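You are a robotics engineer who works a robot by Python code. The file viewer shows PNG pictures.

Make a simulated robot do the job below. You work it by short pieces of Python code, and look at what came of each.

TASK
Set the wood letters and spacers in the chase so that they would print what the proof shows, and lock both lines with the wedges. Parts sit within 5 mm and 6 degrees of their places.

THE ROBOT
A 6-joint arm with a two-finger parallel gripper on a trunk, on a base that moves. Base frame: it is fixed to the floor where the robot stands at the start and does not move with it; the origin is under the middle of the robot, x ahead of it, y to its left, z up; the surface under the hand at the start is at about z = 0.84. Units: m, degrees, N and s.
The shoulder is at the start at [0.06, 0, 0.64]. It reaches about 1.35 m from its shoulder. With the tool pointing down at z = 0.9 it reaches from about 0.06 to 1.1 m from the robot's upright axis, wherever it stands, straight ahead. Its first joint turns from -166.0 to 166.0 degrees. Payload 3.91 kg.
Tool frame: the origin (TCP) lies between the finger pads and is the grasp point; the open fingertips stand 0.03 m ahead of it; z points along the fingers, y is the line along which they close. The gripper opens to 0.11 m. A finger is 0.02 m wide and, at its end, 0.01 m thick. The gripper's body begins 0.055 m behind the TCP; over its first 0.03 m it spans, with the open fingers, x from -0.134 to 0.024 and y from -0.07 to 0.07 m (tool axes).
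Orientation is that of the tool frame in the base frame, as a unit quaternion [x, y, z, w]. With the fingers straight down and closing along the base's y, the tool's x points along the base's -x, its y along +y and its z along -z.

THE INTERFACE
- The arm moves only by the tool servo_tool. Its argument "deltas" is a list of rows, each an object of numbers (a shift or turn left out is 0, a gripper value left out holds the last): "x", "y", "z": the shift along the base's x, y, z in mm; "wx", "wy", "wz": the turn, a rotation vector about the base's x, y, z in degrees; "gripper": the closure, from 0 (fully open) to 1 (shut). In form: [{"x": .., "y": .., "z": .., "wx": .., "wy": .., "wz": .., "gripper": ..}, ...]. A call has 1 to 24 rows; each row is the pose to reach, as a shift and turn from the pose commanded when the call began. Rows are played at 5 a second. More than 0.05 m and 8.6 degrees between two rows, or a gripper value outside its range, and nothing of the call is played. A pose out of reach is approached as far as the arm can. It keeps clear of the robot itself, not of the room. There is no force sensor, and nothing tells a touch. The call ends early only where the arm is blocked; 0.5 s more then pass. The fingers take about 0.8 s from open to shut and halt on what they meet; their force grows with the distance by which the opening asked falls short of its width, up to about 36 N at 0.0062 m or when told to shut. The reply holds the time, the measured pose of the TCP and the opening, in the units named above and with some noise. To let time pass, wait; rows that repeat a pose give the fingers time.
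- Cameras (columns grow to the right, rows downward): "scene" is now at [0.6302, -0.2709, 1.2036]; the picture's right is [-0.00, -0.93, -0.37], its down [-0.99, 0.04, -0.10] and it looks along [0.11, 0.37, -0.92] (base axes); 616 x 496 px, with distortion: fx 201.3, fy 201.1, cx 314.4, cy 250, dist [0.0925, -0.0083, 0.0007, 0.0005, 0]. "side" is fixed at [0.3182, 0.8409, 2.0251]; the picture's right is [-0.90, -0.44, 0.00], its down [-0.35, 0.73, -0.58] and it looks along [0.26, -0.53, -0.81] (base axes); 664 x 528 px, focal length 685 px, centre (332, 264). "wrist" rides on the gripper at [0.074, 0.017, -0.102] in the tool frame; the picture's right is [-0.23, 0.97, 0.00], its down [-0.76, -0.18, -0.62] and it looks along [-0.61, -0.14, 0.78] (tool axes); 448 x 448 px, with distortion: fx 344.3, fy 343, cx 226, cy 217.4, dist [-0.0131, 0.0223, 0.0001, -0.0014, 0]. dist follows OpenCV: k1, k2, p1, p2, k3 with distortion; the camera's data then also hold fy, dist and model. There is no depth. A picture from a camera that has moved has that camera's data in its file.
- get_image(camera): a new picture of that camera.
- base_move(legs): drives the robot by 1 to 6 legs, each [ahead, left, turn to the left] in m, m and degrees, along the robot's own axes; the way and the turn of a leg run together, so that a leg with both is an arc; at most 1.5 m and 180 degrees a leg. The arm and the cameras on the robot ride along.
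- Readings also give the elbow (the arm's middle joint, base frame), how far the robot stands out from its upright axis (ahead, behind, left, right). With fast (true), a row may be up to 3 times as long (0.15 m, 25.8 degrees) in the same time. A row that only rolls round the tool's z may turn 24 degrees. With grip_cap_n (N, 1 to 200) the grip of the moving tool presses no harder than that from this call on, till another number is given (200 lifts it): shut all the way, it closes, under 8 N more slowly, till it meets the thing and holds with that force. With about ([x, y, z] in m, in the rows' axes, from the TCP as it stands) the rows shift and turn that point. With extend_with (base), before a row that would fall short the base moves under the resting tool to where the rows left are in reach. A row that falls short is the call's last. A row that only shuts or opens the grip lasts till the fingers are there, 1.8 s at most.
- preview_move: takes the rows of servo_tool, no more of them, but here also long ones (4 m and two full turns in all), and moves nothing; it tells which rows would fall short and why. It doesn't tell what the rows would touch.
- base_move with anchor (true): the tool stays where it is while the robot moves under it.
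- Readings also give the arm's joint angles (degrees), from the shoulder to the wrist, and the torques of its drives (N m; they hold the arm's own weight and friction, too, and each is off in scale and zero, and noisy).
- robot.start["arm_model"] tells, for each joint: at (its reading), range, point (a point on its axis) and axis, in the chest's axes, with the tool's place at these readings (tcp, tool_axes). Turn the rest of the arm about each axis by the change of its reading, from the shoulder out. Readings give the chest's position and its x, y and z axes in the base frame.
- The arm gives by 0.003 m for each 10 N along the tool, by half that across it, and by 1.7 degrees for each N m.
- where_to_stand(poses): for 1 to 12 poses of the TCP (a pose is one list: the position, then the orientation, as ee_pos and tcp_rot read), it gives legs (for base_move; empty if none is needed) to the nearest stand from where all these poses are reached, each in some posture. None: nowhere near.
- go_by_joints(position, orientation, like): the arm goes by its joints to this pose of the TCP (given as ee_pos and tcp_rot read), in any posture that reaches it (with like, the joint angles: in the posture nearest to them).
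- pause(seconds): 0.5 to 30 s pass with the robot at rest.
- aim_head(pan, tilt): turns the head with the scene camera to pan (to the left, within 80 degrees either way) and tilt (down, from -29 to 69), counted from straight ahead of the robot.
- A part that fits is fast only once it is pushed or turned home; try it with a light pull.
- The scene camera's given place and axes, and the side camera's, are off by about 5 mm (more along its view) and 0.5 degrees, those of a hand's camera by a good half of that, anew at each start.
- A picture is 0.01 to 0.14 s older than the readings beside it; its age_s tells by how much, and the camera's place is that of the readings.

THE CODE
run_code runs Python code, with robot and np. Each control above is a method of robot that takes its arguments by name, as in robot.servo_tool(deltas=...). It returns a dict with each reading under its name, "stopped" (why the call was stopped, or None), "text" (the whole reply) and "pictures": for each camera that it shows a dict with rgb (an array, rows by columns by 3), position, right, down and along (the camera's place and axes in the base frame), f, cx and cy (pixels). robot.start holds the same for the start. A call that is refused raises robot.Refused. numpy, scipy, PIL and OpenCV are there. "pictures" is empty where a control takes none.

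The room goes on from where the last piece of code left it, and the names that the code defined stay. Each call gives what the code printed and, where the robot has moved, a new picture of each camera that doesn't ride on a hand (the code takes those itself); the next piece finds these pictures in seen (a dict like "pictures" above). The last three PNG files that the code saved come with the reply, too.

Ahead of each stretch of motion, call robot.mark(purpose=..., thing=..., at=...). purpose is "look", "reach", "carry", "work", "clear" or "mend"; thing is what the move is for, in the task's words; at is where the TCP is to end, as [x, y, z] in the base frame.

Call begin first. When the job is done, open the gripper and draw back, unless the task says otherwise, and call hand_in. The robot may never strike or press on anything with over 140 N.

Request:
begin()

```text
The code runs in /workdir/runs/start0.
clock: 0.0
ee_pos: [0.5116, -0.3037, 1.1579]
tcp_rot: [0.0, 1.0, -0.001, 0.0]
opening: 0.11
joint angles: [34.1, -3.8, 0.0, 84.9, 0.0, 98.8, -34.1]
joint torques: [0.65, -21.42, -0.52, -20.05, 0.13, -0.02, -0.11]
elbow: [0.0635, -0.0021, 1.2342]
robot x, y, heading: [-0.0025, 0.0028, -0.1]
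stands out: [0.646, 0.305, 0.305, 0.374]
chest position: [0.0611, 0.0004, 0.6387]
chest axes: [[1.0, 0.0, -0.0024], [0.0, 1.0, 0.001], [0.0024, -0.001, 1.0]]
head pan, tilt: [21.7, -6.1]
at 0 s; pictures: scene, side
```

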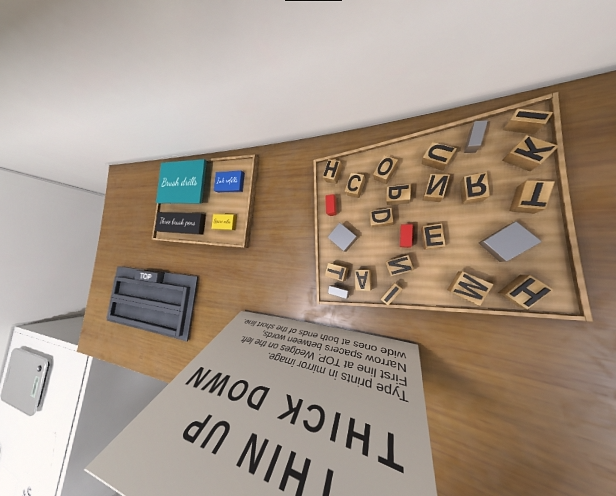

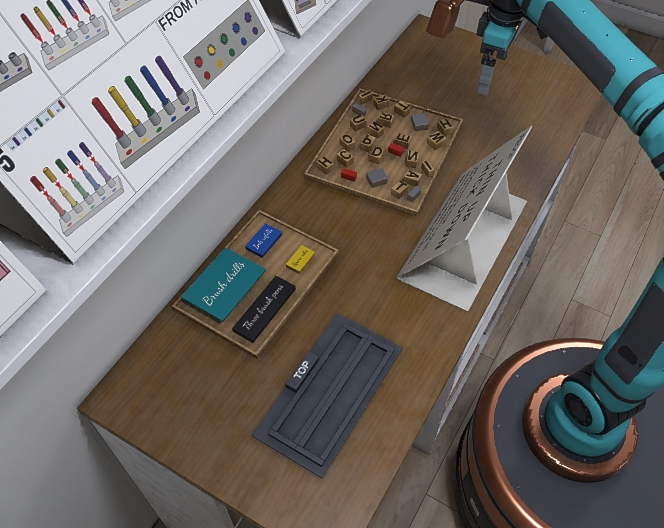

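```python
from PIL import Image
import cv2, json
print(robot.start.keys())
for k,v in robot.start.items():
    if k not in('pictures','text'): print(k,v)
for k,p in robot.start['pictures'].items():
    print(k,{a:b for a,b in p.items() if a!='rgb'})
r=robot.get_image(camera='wrist')
print(r.keys())
p=r['pictures']['wrist']; print({a:b for a,b in p.items() if a!='rgb'})
def save(a,name,s=1):
    im=Image.fromarray(a)
    if s!=1: im=im.resize((int(im.width*s),int(im.height*s)),Image.LANCZOS)
    im.save(name)
save(p['rgb'],'w0.png',2)
save(robot.start['pictures']['scene']['rgb'],'s0.png',2.5)
save(robot.start['pictures']['side']['rgb'],'d0.png',2.5)
```

```text
dict_keys(['stopped', 'text', 'clock', 'ee_pos', 'tcp_rot', 'opening', 'joint angles', 'joint torques', 'elbow', 'robot x, y, heading', 'stands out', 'chest position', 'chest axes', 'head pan, tilt', 'pictures', 'arm_model'])
stopped None
clock 0.0
ee_pos [0.5116, -0.3037, 1.1579]
tcp_rot [0.0, 1.0, -0.001, 0.0]
opening 0.11
joint angles [34.1, -3.8, 0.0, 84.9, 0.0, 98.8, -34.1]
joint torques [0.65, -21.42, -0.52, -20.05, 0.13, -0.02, -0.11]
elbow [0.0635, -0.0021, 1.2342]
robot x, y, heading [-0.0025, 0.0028, -0.1]
stands out [0.646, 0.305, 0.305, 0.374]
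chest position [0.0611, 0.0004, 0.6387]
chest axes [[1.0, 0.0, -0.0024], [0.0, 1.0, 0.001], [0.0024, -0.001, 1.0]]
head pan, tilt [21.7, -6.1]
arm_model {'at': [34.12, -3.79, 0.0, 84.92, 0.03, 98.79, -34.11], 'range': [[-164.0, 164.0], [-84.0, 118.0], [0.0, 0.0], [2.0, 147.0], [-164.0, 164.0], [-115.0, 115.0], [-172.0, 172.0]], 'point': [[-0.0012, 0.0005, -0.1493], [-0.0015, 0.0006, 0.0007], [-0.0117, 0.0074, 0.1781], [0.0028, -0.0027, 0.5952], [0.14, -0.0957, 0.6684], [0.4442, -0.3018, 0.7267], [0.4445, -0.3019, 0.6567]], 'axis': [[0.0024, -0.001, -1.0], [0.5609, 0.8279, 0.0005], [0.0, 0.0, 0.0], [0.5609, 0.8279, 0.0005], [0.8176, -0.5541, 0.1567], [0.5609, 0.8279, 0.0011], [0.0038, -0.0013, -1.0]], 'slides': [False, False, False, False, False, False, False], 'tcp': [0.445, -0.3021, 0.5217], 'tool_axes': [[-1.0, 0.0001, -0.0038], [0.0001, 1.0, -0.0013], [0.0038, -0.0013, -1.0]]}
scene {'position': array([ 0.6302, -0.2709,  1.2036]), 'right': array([-4.000e-04, -9.289e-01, -3.703e-01]), 'down': array([-0.9945,  0.0393, -0.0975]), 'along': array([ 0.1051,  0.3682, -0.9238]), 'f': 201.3, 'cx': 314.4, 'cy': 250.0, 'fy': 201.1, 'dist': array([ 0.0925, -0.0083,  0.0007,  0.0005,  0.    ]), 'model': 'radial', 'age_s': 0.095}
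wrist {'position': array([ 0.4356, -0.2853,  1.2599]), 'right': array([ 2.288e-01,  9.734e-01, -6.000e-04]), 'down': array([ 0.7614, -0.1785,  0.6233]), 'along': array([ 0.6066, -0.143 , -0.782 ]), 'f': 344.3, 'cx': 226.0, 'cy': 217.4, 'fy': 343.0, 'dist': array([-0.0131,  0.0223,  0.0001, -0.0014,  0.    ]), 'model': 'radial', 'age_s': 0.067}
side {'position': array([0.3182, 0.8409, 2.0251]), 'right': array([-0.8999, -0.4362,  0.    ]), 'down': array([-0.3539,  0.73  , -0.5847]), 'along': array([ 0.255 , -0.5261, -0.8113]), 'f': 685.4, 'cx': 332.0, 'cy': 264.0, 'age_s': 0.089}
dict_keys(['stopped', 'text', 'taken', 'pictures'])
{'position': array([ 0.4356, -0.2853,  1.2599]), 'right': array([ 2.288e-01,  9.734e-01, -6.000e-04]), 'down': array([ 0.7614, -0.1785,  0.6233]), 'along': array([ 0.6066, -0.143 , -0.782 ]), 'f': 344.3, 'cx': 226.0, 'cy': 217.4, 'fy': 343.0, 'dist': array([-0.0131,  0.0223,  0.0001, -0.0014,  0.    ]), 'model': 'radial', 'age_s': 0.067}
at 0 s; pictures: w0.png, s0.png, d0.png
```

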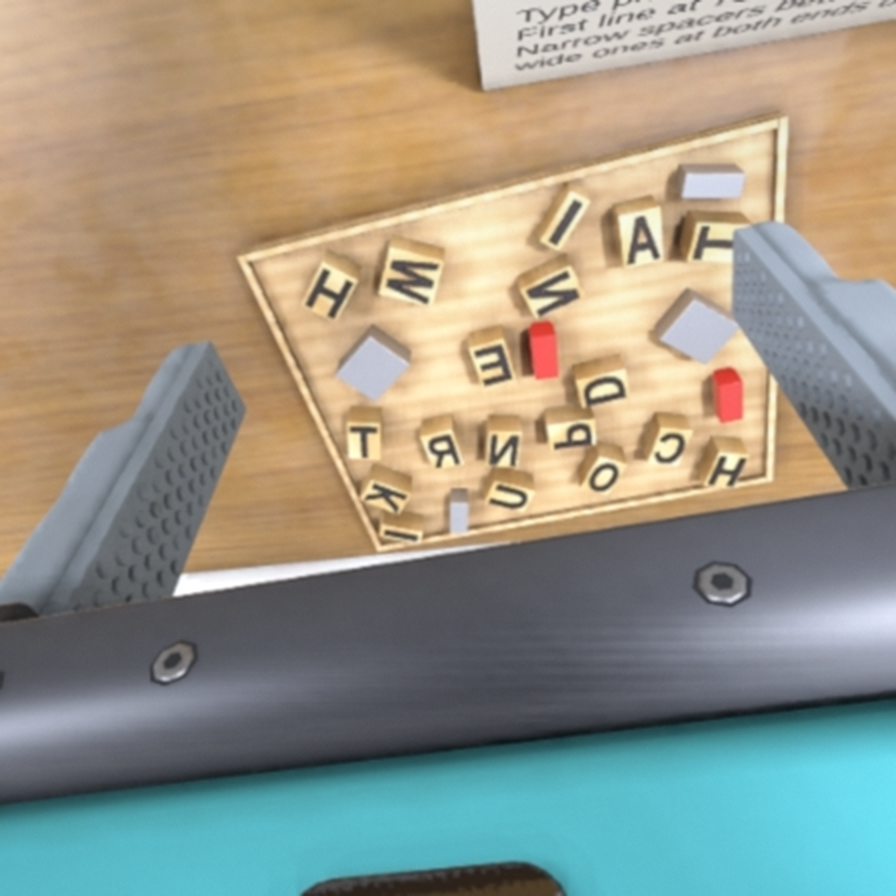

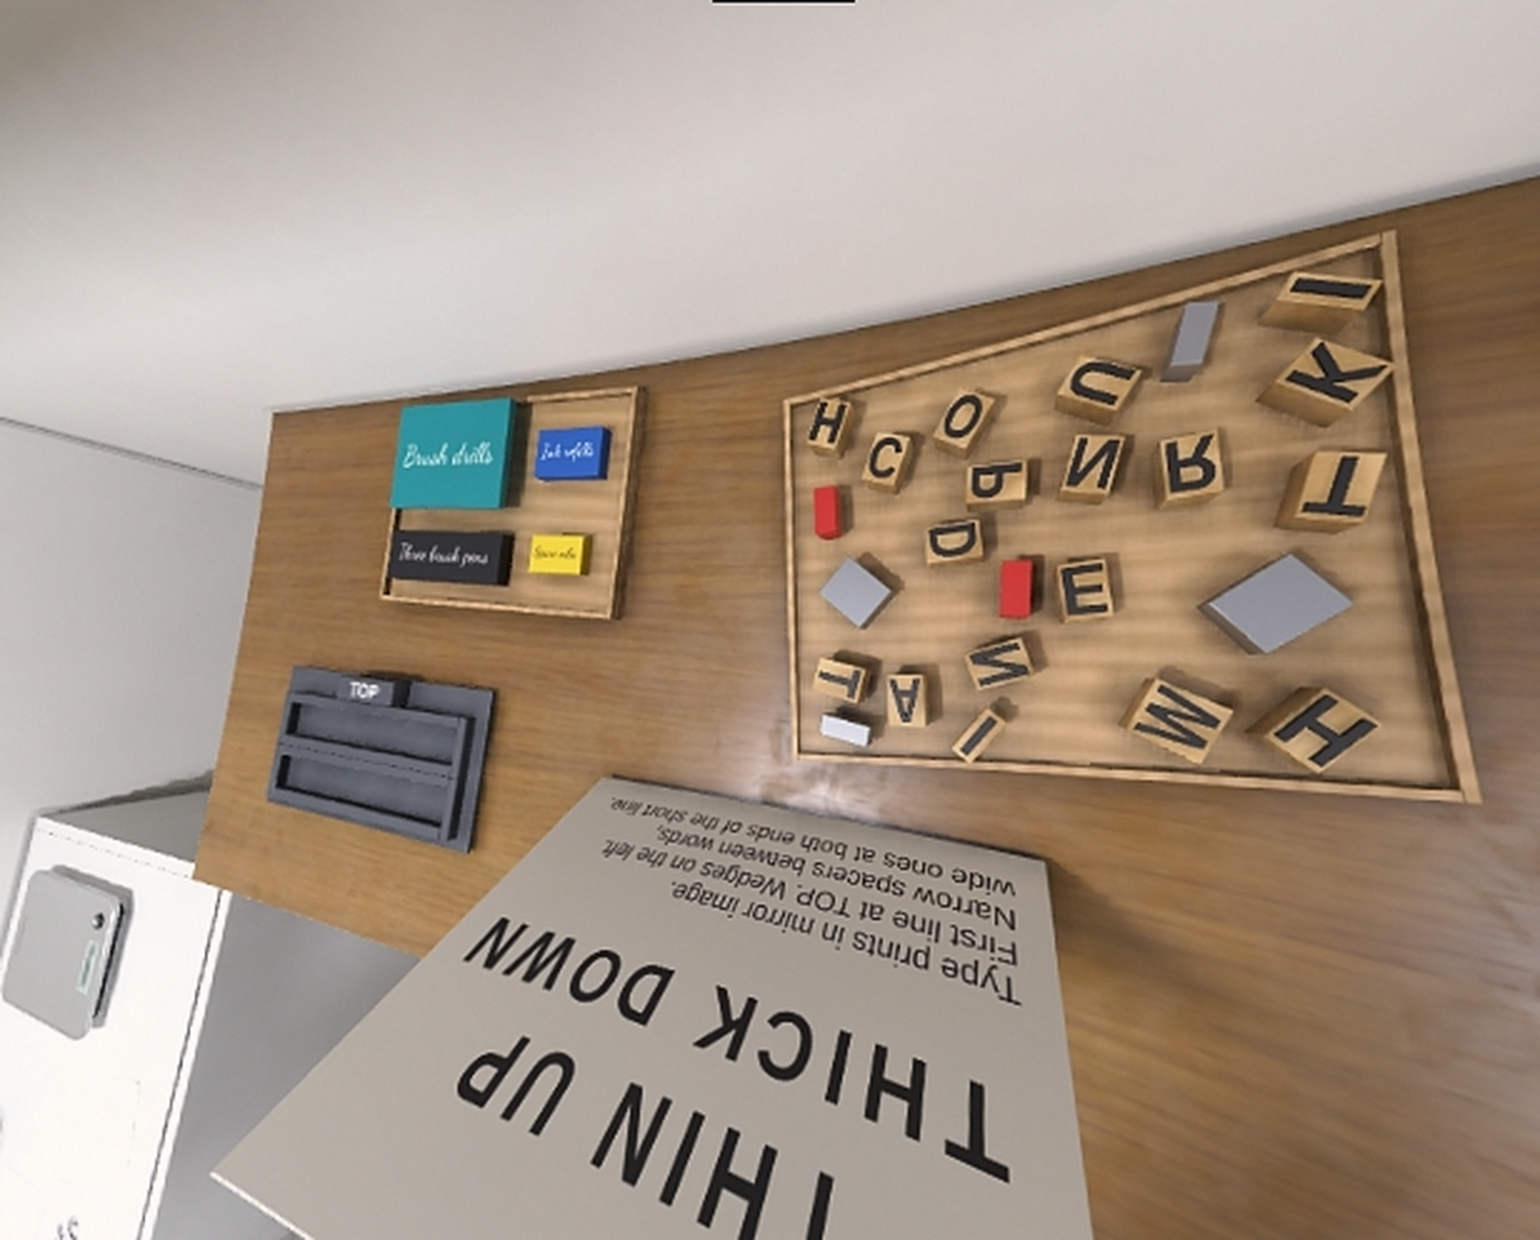

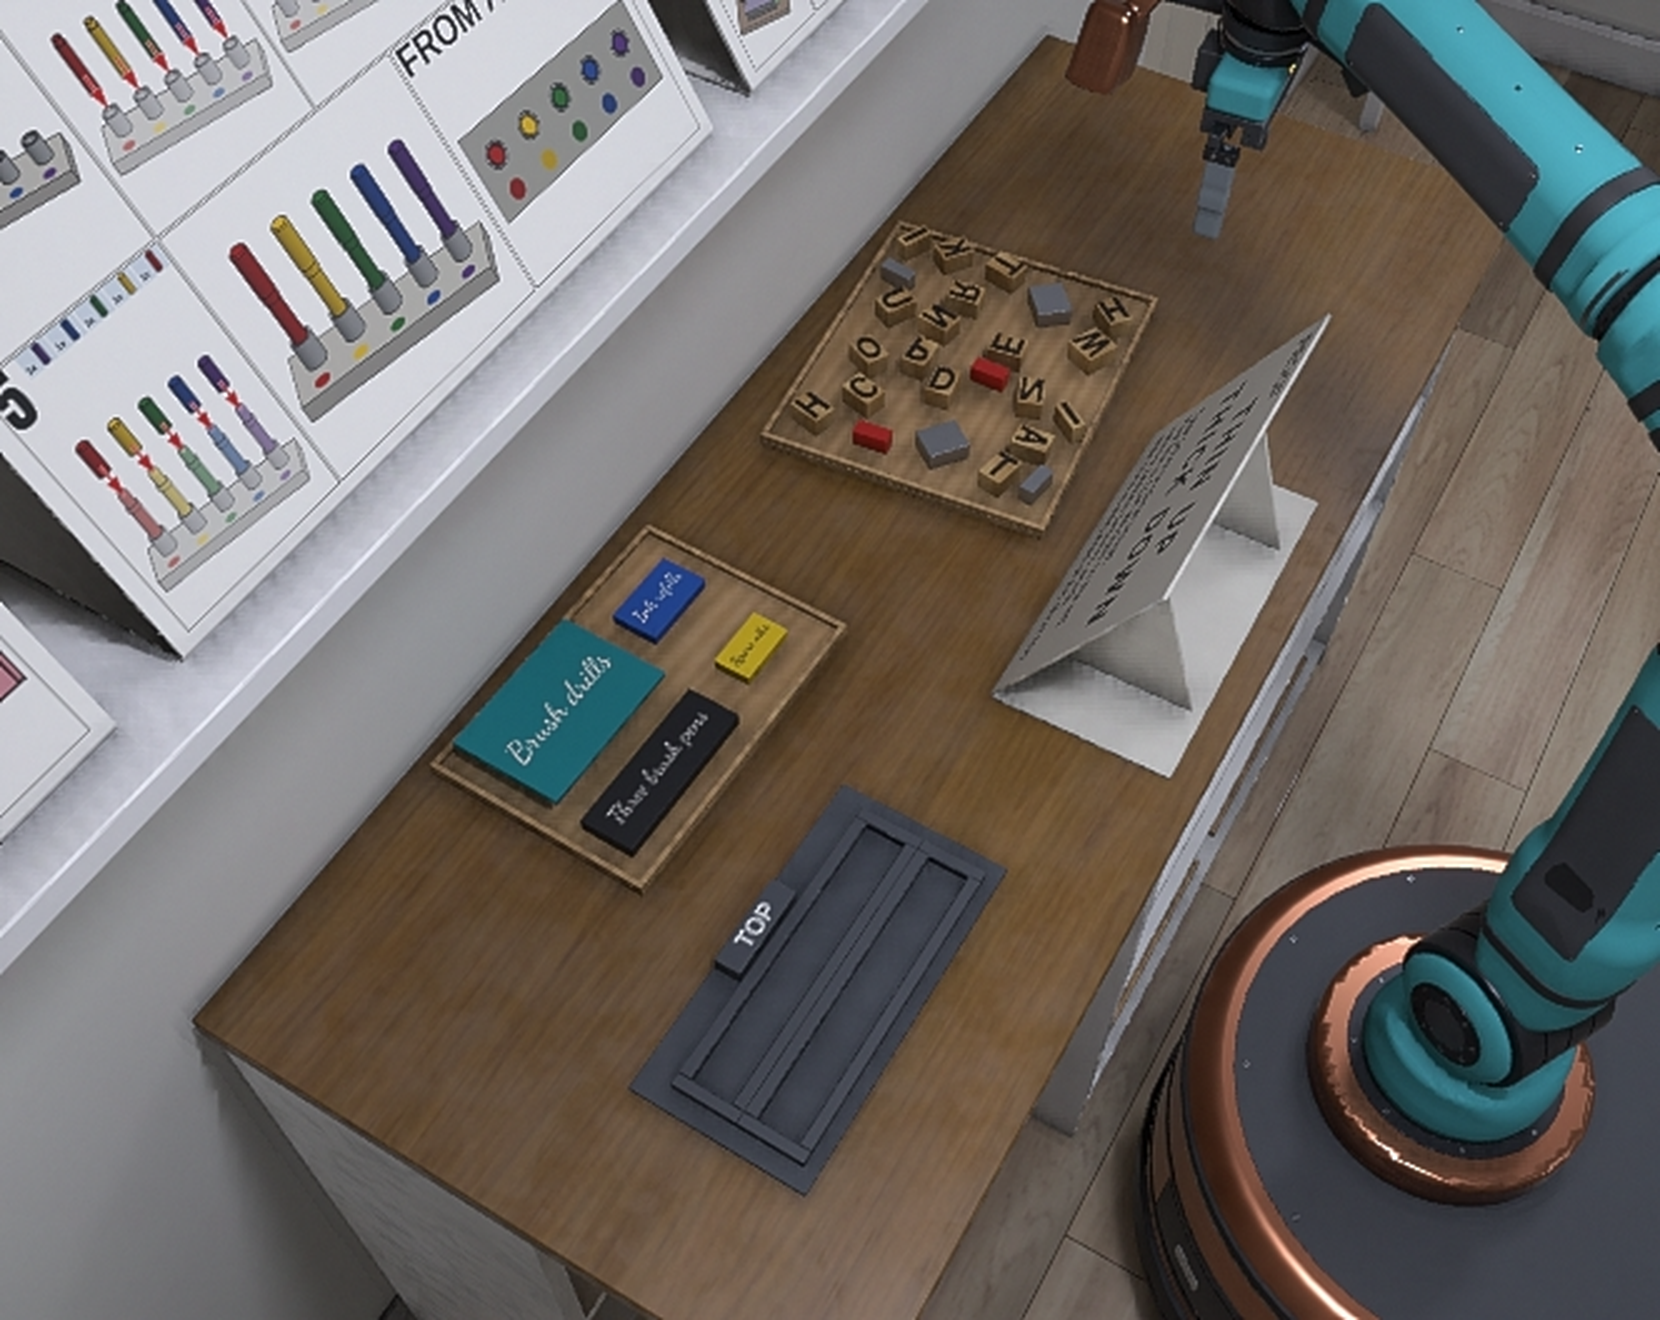

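```python
from scipy.spatial.transform import Rotation as Rot
from scipy.optimize import least_squares
from PIL import ImageDraw
def camR(p):
    R=np.stack([p['right'],p['down'],p['along']],1).astype(float)
    u,s,vt=np.linalg.svd(R); return u@vt
def Kof(p): return np.array([[p['f'],0,p['cx']],[0,p.get('fy',p['f']),p['cy']],[0,0,1.]])
def Dof(p): return np.array(p.get('dist',np.zeros(5)),float)
def proj(p,X):
    X=np.asarray(X,float); sh=X.shape[:-1]
    c=(X.reshape(-1,3)-p['position'])@camR(p)
    x=c[:,0]/c[:,2]; y=c[:,1]/c[:,2]
    k1,k2,p1,p2,k3=Dof(p); r2=x*x+y*y
    g=1+k1*r2+k2*r2**2+k3*r2**3
    xd=x*g+2*p1*x*y+p2*(r2+2*x*x); yd=y*g+p1*(r2+2*y*y)+2*p2*x*y
    K=Kof(p)
    o=np.stack([K[0,0]*xd+K[0,2],K[1,1]*yd+K[1,2]],1)
    o[(c[:,2]<=0)|(r2>7)]=-1e4
    return o.reshape(sh+(2,))
def ray(p,uv):
    uv=np.asarray(uv,float).reshape(-1,1,2)
    n=cv2.undistortPointsIter(uv,Kof(p),Dof(p),None,None,(3,100,1e-10)).reshape(-1,2)
    d=np.c_[n,np.ones(len(n))]@camR(p).T
    return d/np.linalg.norm(d,axis=1,keepdims=True)
def back(p,uv,z):
    d=ray(p,uv); t=(z-p['position'][2])/d[:,2]
    return p['position']+d*t[:,None]
def tri(obs):
    A=np.zeros((3,3));b=np.zeros(3)
    for p,uv in obs:
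        d=ray(p,uv)[0]; M=np.eye(3)-np.outer(d,d); A+=M; b+=M@p['position']
    X=np.linalg.solve(A,b)
    return X,[np.round(proj(p,X)-np.array(uv),1) for p,uv in obs]
def grab(cam,n=6):
    ps=[robot.get_image(camera=cam)['pictures'][cam] for i in range(n)]
    p=dict(ps[0]); p['rgb']=np.clip(np.mean([q['rgb'].astype(float) for q in ps],0)+.5,0,255).astype(np.uint8)
    for k in('position','right','down','along'): p[k]=np.mean([q[k] for q in ps],0)
    p['cam']=cam
    return p
def ortho(p,x0,x1,y0,y1,z,res=0.0005,grid=0.02,lab=True):
    # picture: up=+x, right=-y
    xs=np.arange(x1,x0,-res); ys=np.arange(y1,y0,-res)
    X=np.stack(np.broadcast_arrays(xs[:,None],ys[None,:],z),-1)
    uv=proj(p,X).astype(np.float32)
    im=cv2.remap(p['rgb'],uv[...,0],uv[...,1],cv2.INTER_CUBIC)
    if grid:
        I=Image.fromarray(im); d=ImageDraw.Draw(I)
        for gx in np.arange(np.ceil(x0/grid)*grid,x1,grid):
            r=(x1-gx)/res
            d.text((2,r-5),'%.0f'%(gx*1000),fill=(0,255,255))
            for gy in np.arange(np.ceil(y0/grid)*grid,y1,grid):
                c=(y1-gy)/res
                d.line([c-2,r,c+2,r],fill=(0,255,255)); d.line([c,r-2,c,r+2],fill=(0,255,255))
        for gy in np.arange(np.ceil(y0/grid)*grid,y1,grid):
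            d.text(((y1-gy)/res-10,2),'%.0f'%(gy*1000),fill=(0,255,255))
        im=np.array(I)
    return im
def crop(p,u0,v0,u1,v1,s,name=None,tick=10):
    a=p['rgb'][v0:v1,u0:u1]
    I=Image.fromarray(cv2.resize(a,None,fx=s,fy=s,interpolation=cv2.INTER_CUBIC)); d=ImageDraw.Draw(I)
    if tick:
        for u in range(int(np.ceil(u0/tick)*tick),u1,tick):
            c=(u-u0+.5)*s; d.line([c,0,c,6],fill=(0,255,255)); d.text((c-8,8),str(u),fill=(0,255,255))
        for v in range(int(np.ceil(v0/tick)*tick),v1,tick):
            c=(v-v0+.5)*s; d.line([0,c,6,c],fill=(0,255,255)); d.text((8,c-5),str(v),fill=(0,255,255))
    if name: I.save(name)
    return np.array(I)
S0=grab('scene',10);D0=grab('side',10);W0=grab('wrist',10)
print(S0['position'],W0['position'])
crop(S0,300,80,610,335,5,'a.png')
crop(S0,95,255,215,350,12,'b.png')
crop(D0,240,305,415,485,8,'c.png')
```

```text
[ 0.6302 -0.2709  1.2036] [ 0.4356 -0.2853  1.2599]
at 0 s; pictures: a.png, b.png, c.png
```

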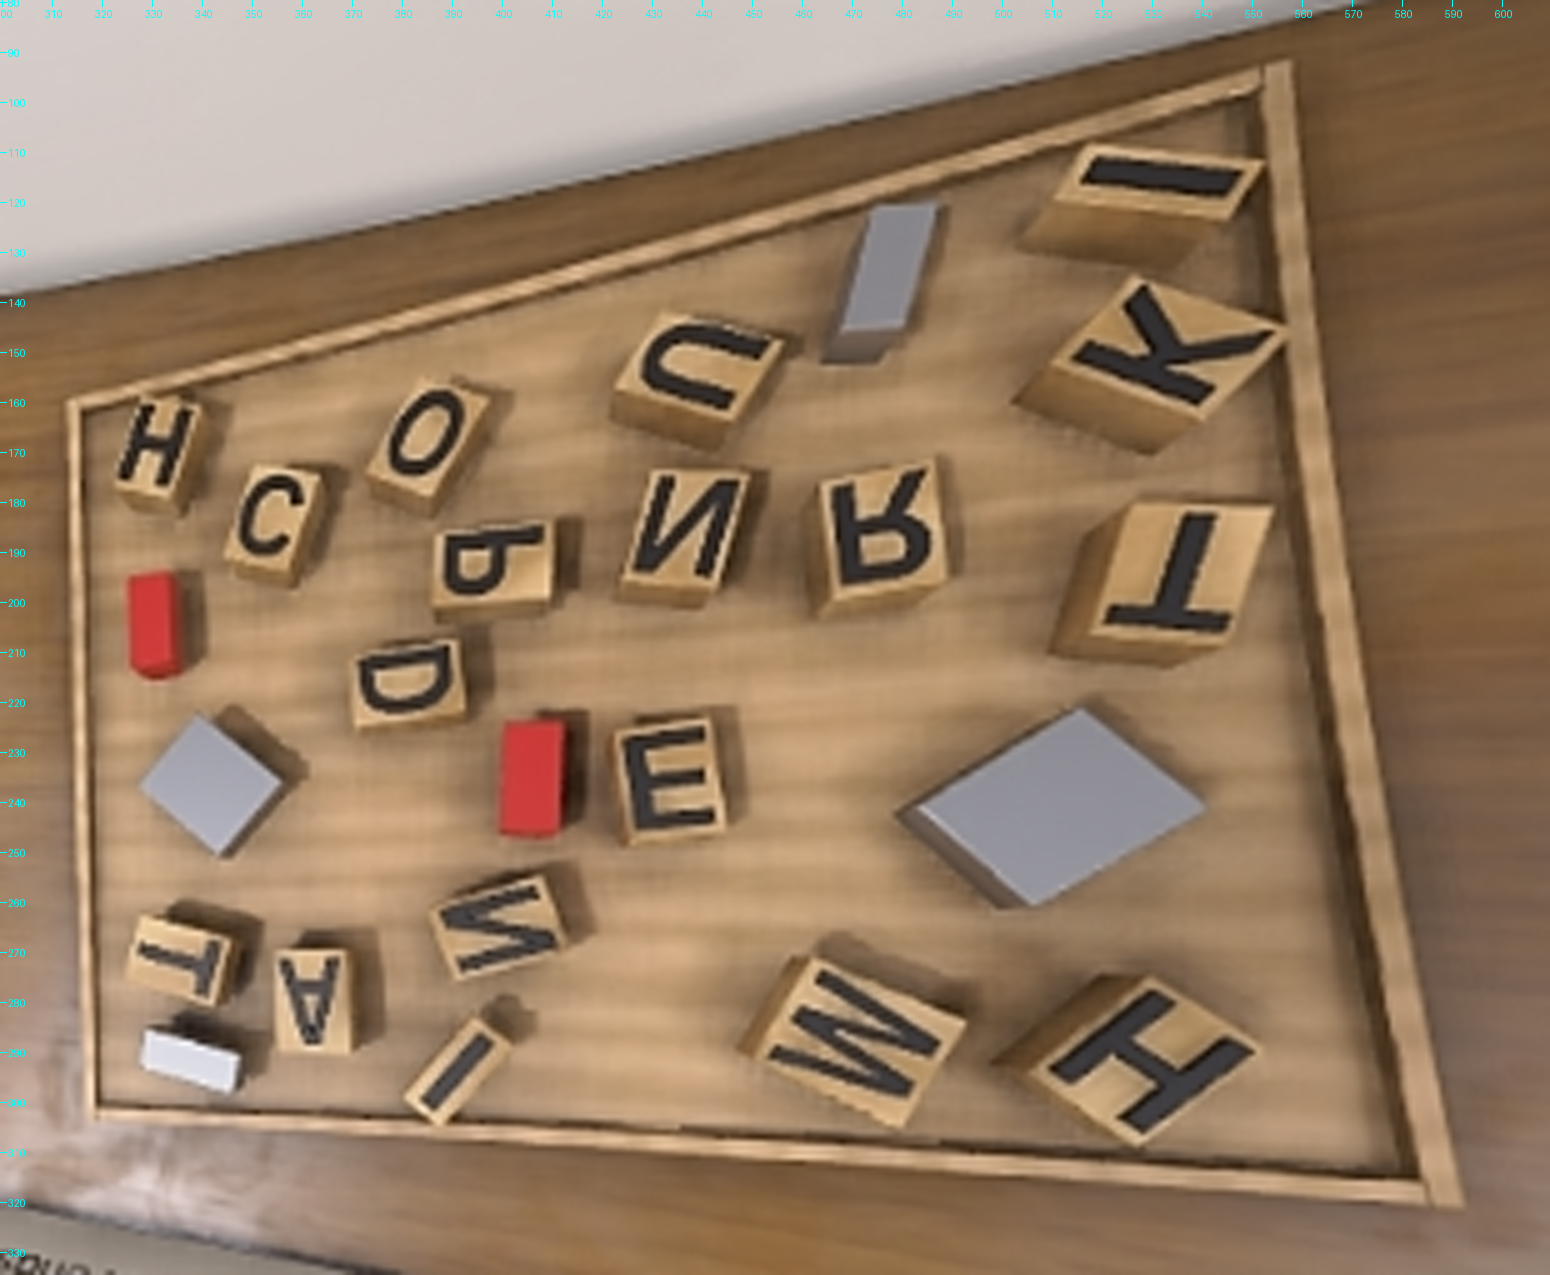

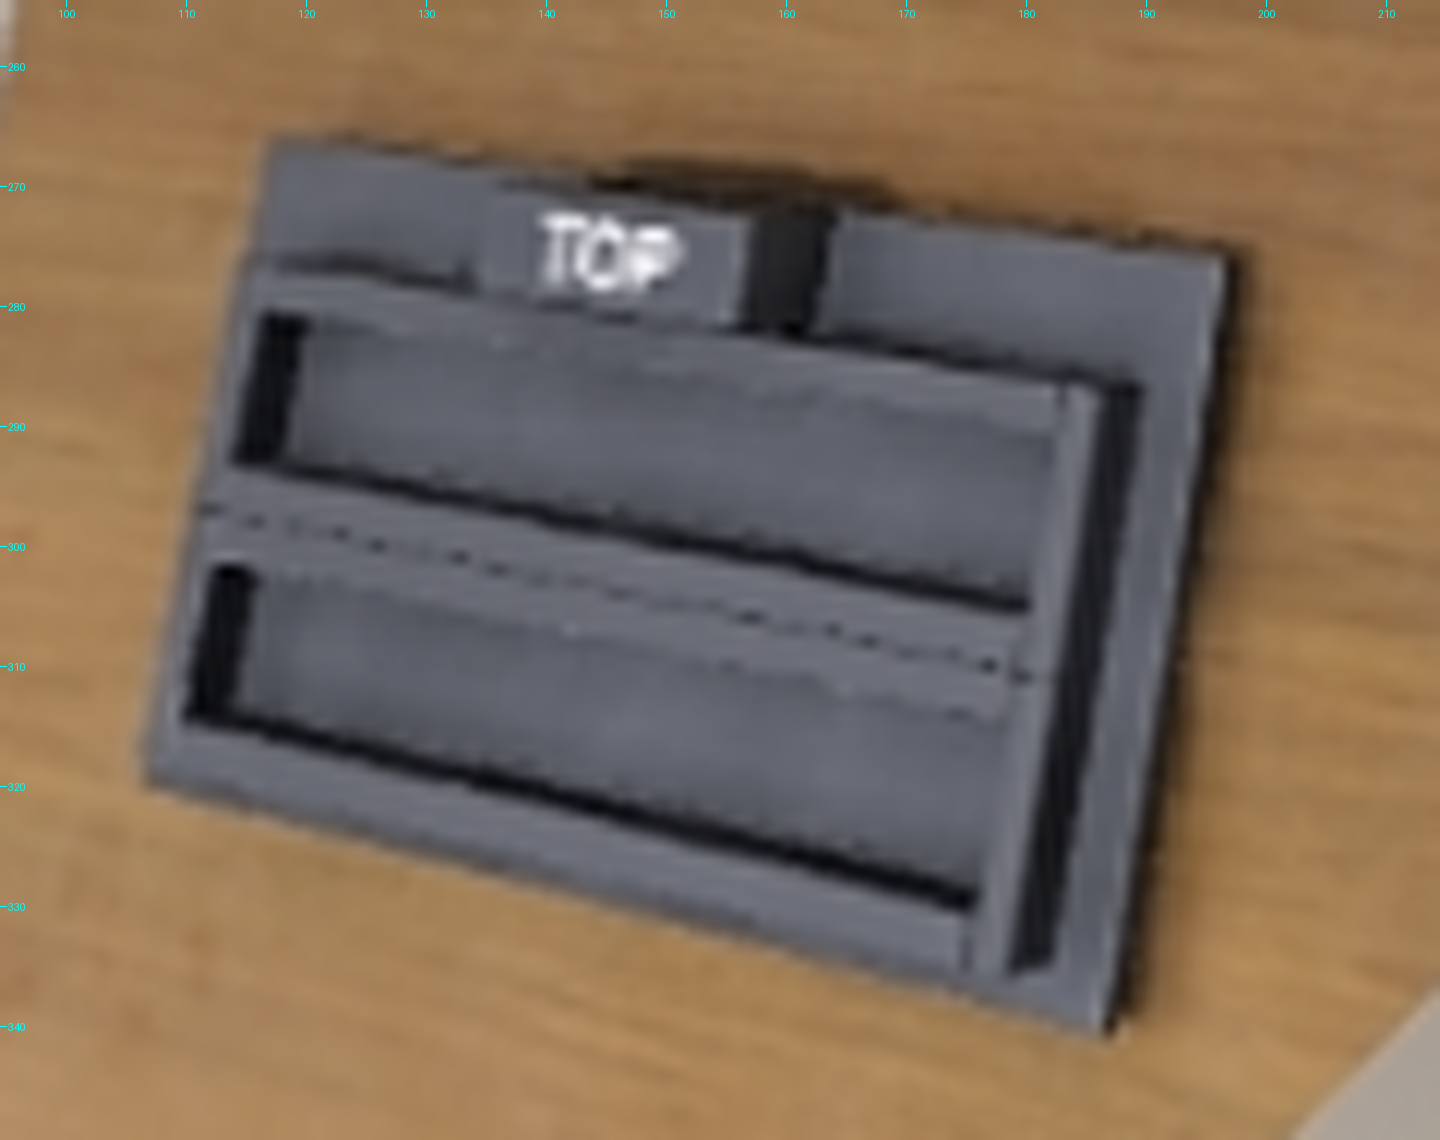

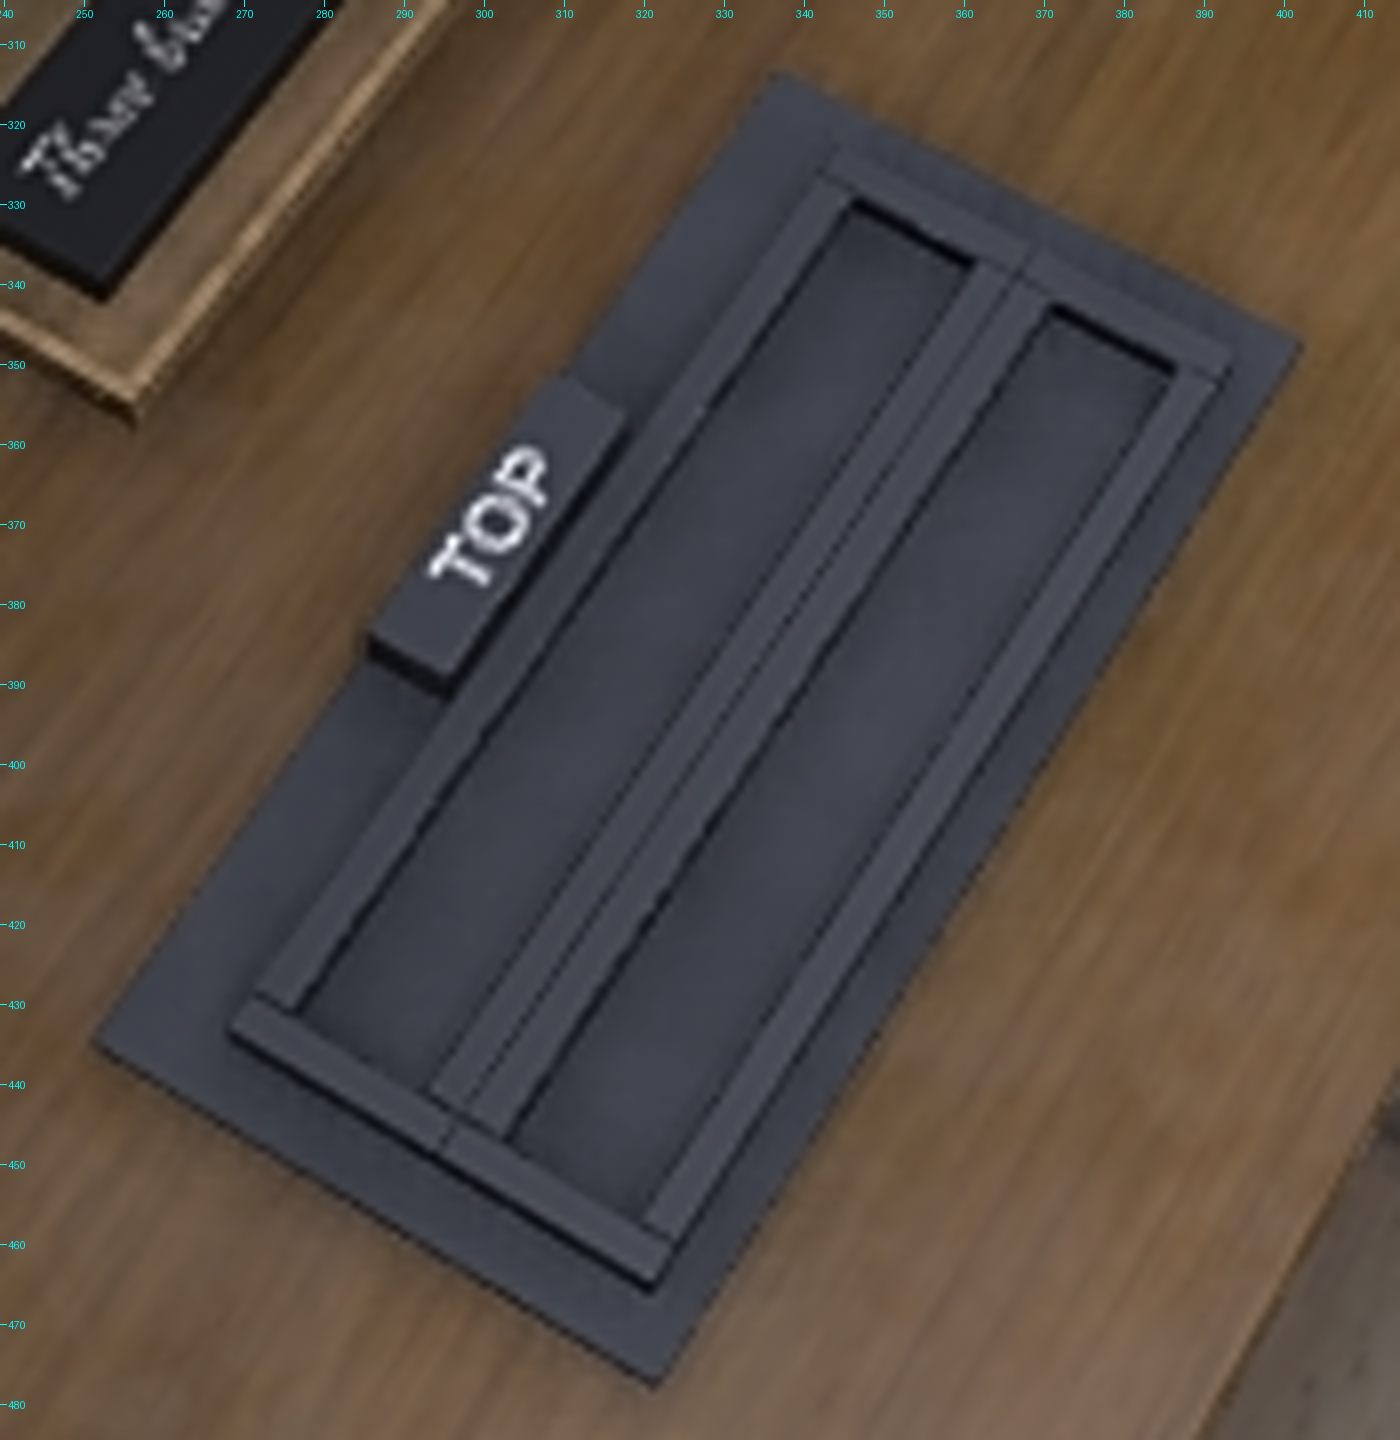

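```python
crop(W0,110,50,400,285,5,'a.png')
crop(D0,295,80,475,220,8,'b.png')
crop(D0,385,110,545,320,6,'c.png')
for nm,a,b in [('FL',(117,266),(251,434.5)),('FR',(196.5,276),(336.5,313)),('NR',(186.5,340),(402.5,347.5)),('in1R far',(182,290),(346,329)),('in1L far',(116.3,280.3),(276,431))]:
    print(nm,tri([(S0,a),(D0,b)]))
```

```text
FL (array([0.65301794, 0.47840136, 0.84152619]), [array([-0.3, -1.1]), array([1.6, 0.7])])
FR (array([0.62446441, 0.17956834, 0.84229634]), [array([-0.3, -1.6]), array([1.9, 0.7])])
NR (array([0.47628488, 0.19352757, 0.84116295]), [array([-0.1, -1. ]), array([1.1, 0.1])])
in1R far (array([0.59054088, 0.20982481, 0.85139224]), [array([-0.2, -1.1]), array([1.3, 0.4])])
in1L far (array([0.61339178, 0.45565745, 0.85034961]), [array([-0.3, -1.1]), array([1.7, 0.7])])
at 0 s; pictures: a.png, b.png, c.png
```

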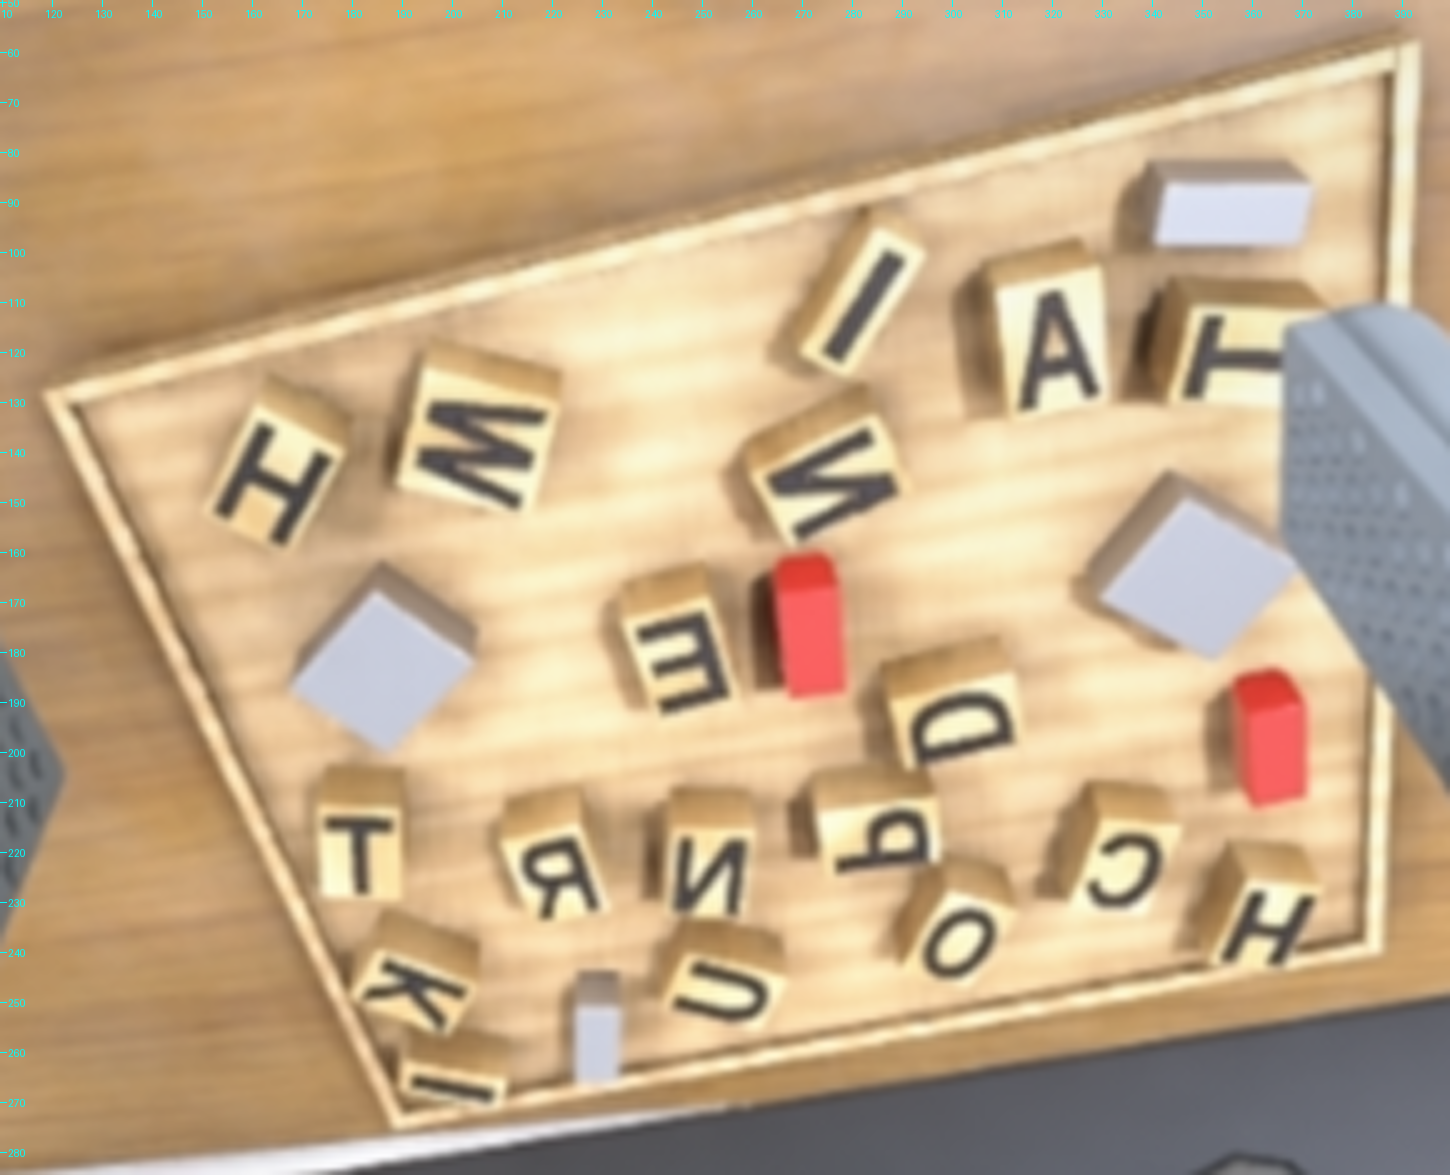

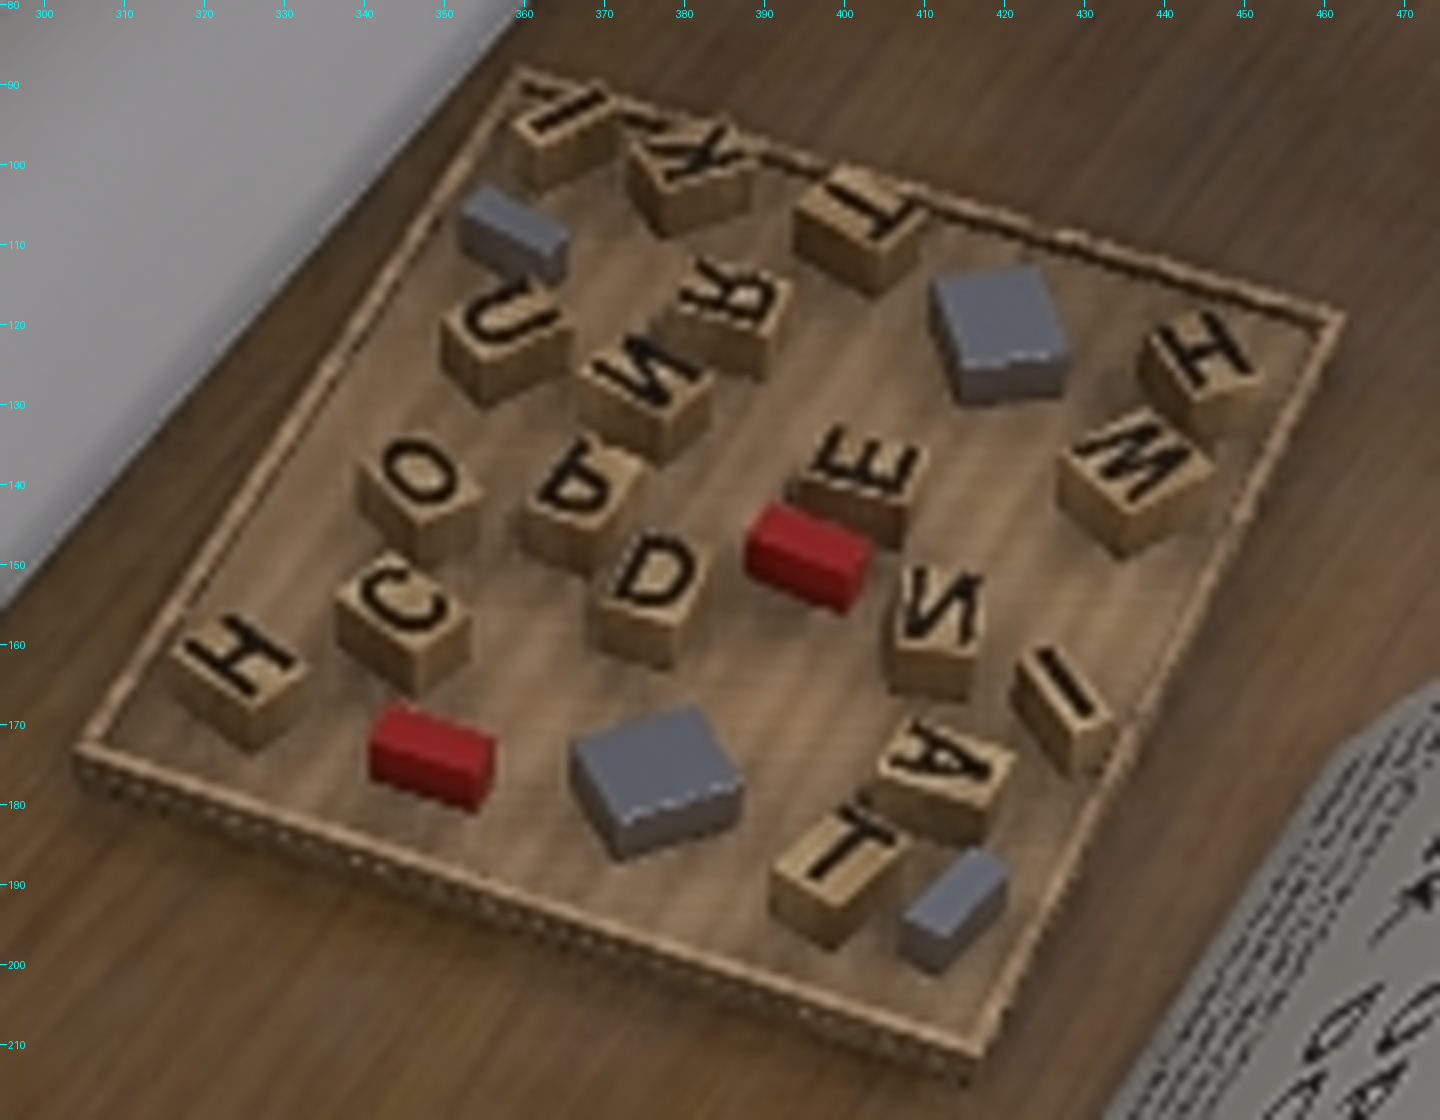

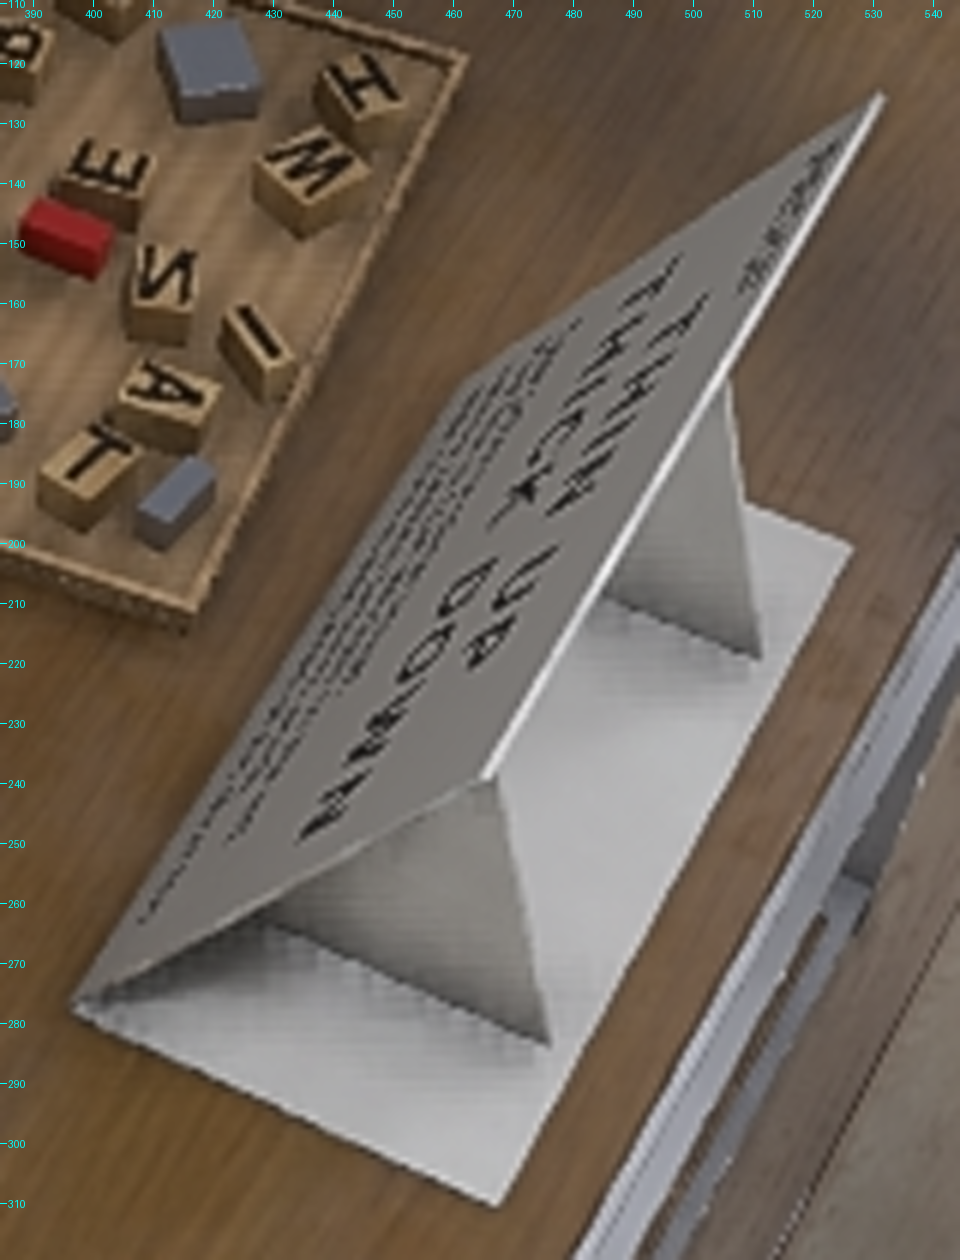

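```python
import time
np.set_printoptions(precision=4,suppress=True,linewidth=160)
P={
'trayFL':((313,159.5),(386,240),(304.3,172.7)),
'trayFR':((557.5,91.7),(188.3,274.7),(359.3,87.7)),
'trayNR':((592,320.5),(118.6,127.7),(462.6,118.6)),
'trayNL':((316.3,303),(393.3,57.6),(417.3,211.3)),
'w1f':((339,222.3),(352,181.3),(365.7,172)),
'w1r':((356,236.3),(329,168.5),(381.3,167.7)),
'w1n':((343.5,250.3),(346.5,148.5),(387.3,177.5)),
'w2f':((515.5,221),(186.5,200),(410.5,113.7)),
'w2r':((540.8,240.8),(167.3,186.5),(424,112.5)),
'w2n':((506,260.5),(185,167.3),(428,123.5)),
'w2l':((483,241),(204,181.7),(414.3,125.5)),
'Hc':((530.5,291.3),(164,146.3),(444.5,123.5)),
'Hc2':((330.3,168),(363,234.8),(324.5,161.3)),
'Oc':((385,166),(301.3,238.2),(347,138.5)),
'Ic':((391,293.7),(282.3,110.8),(427.7,164.5)),
'Ic2':((531.7,115.2),(199.7,266.7),(365,93.6)),
'Nc':((399,265),(276,146.3),(412.3,155.3)),
'cardBL':((243.5,310.8),None,(396.3,277.7)),
'cardTL':((84.5,470),None,(465.5,239)),
'cardBR':((419,344),(242,44),(462,172.5)),
'cardTR':(None,None,(531.5,125)),
}
for k,(a,b,c) in P.items():
    ob=[(p,u) for p,u in zip((S0,W0,D0),(a,b,c)) if u is not None]
    if len(ob)>1:
        X,e=tri(ob); print(k,X,*e, tri(ob[:2])[0])
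```

```text
trayFL [ 0.8539 -0.1245  0.8531] [-1.8 -2.6] [-2.2 -0. ] [1.5 1.5] [ 0.8414 -0.1294  0.8647]
trayFR [ 0.8637 -0.456   0.8496] [ 0.4 -6. ] [-1.  -0.2] [1.6 1.6] [ 0.8444 -0.4461  0.8685]
trayNR [ 0.5821 -0.4555  0.8587] [-1.1 -1.8] [1.  2.9] [2.  0.8] [ 0.5797 -0.4572  0.8552]
trayNL [ 0.5746 -0.1315  0.8541] [-1.9 -0.9] [-3.2  2.6] [1.5 0.6] [ 0.5728 -0.1311  0.8524]
w1f [ 0.7208 -0.1793  0.8652] [-1.8 -2.6] [-1.9  1. ] [2.2 1.3] [ 0.714  -0.1816  0.8724]
w1r [ 0.6939 -0.2085  0.8648] [-1.8 -2.7] [-1.7  1.2] [2.3 1.2] [ 0.6878 -0.2101  0.8719]
w1n [ 0.6697 -0.1861  0.8648] [-2.1 -2. ] [-2.4  1.8] [2.1 1.1] [ 0.6657 -0.1872  0.8679]
w2f [ 0.6994 -0.4043  0.8678] [-0.7 -4.2] [0.1 1.6] [2.6 1.4] [ 0.6929 -0.4021  0.8736]
w2r [ 0.672  -0.4229  0.8682] [-0.9 -3.2] [0.2 2. ] [2.3 1.2] [ 0.6678 -0.4219  0.8703]
w2n [ 0.6489 -0.391   0.8684] [-2.  -2.9] [-0.2  2.4] [2.4 1. ] [ 0.645  -0.3905  0.8703]
w2l [ 0.6764 -0.3728  0.8658] [-1.5 -3.9] [-0.   1.4] [2.6 1. ] [ 0.6703 -0.3712  0.8727]
Hc [ 0.6124 -0.4064  0.8716] [-3.  -2.9] [-0.1  2.4] [2.3 0.6] [ 0.6091 -0.4062  0.8732]
Hc2 [ 0.821  -0.1648  0.8679] [-1.7 -2.5] [-2.   0.6] [1.6 1.6] [ 0.8117 -0.1674  0.876 ]
Oc [ 0.8058 -0.2568  0.8677] [-1.8 -3.3] [-1.8  0.2] [1.7 1.4] [ 0.7918 -0.2576  0.8831]
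Ic [ 0.6    -0.2589  0.8723] [-2.3 -1.9] [-1.7  2.6] [2.1 0.7] [ 0.5972 -0.2593  0.8729]
Ic2 [ 0.8339 -0.4259  0.8643] [-0.5 -6. ] [-1.2 -0.2] [1.9 1.5] [ 0.8147 -0.4171  0.8841]
Nc [ 0.6434 -0.2722  0.8708] [-2.1 -2.2] [-1.4  1.8] [2.1 0.8] [ 0.6397 -0.2725  0.8743]
cardBL [0.5501 0.0421 0.8369] [-0.4 -2.1] [2.1 0.3] [0.5501 0.0421 0.8369]
cardTL [0.4305 0.0499 1.0475] [ 0.8 -3.8] [ 1.6 -0.2] [0.4305 0.0499 1.0475]
cardBR [ 0.5256 -0.2912  0.8496] [-2.8 -0.6] [-2.3  4.1] [1.4 0.5] [ 0.5236 -0.2915  0.845 ]
at 0 s; pictures: none, as the robot has not moved
```

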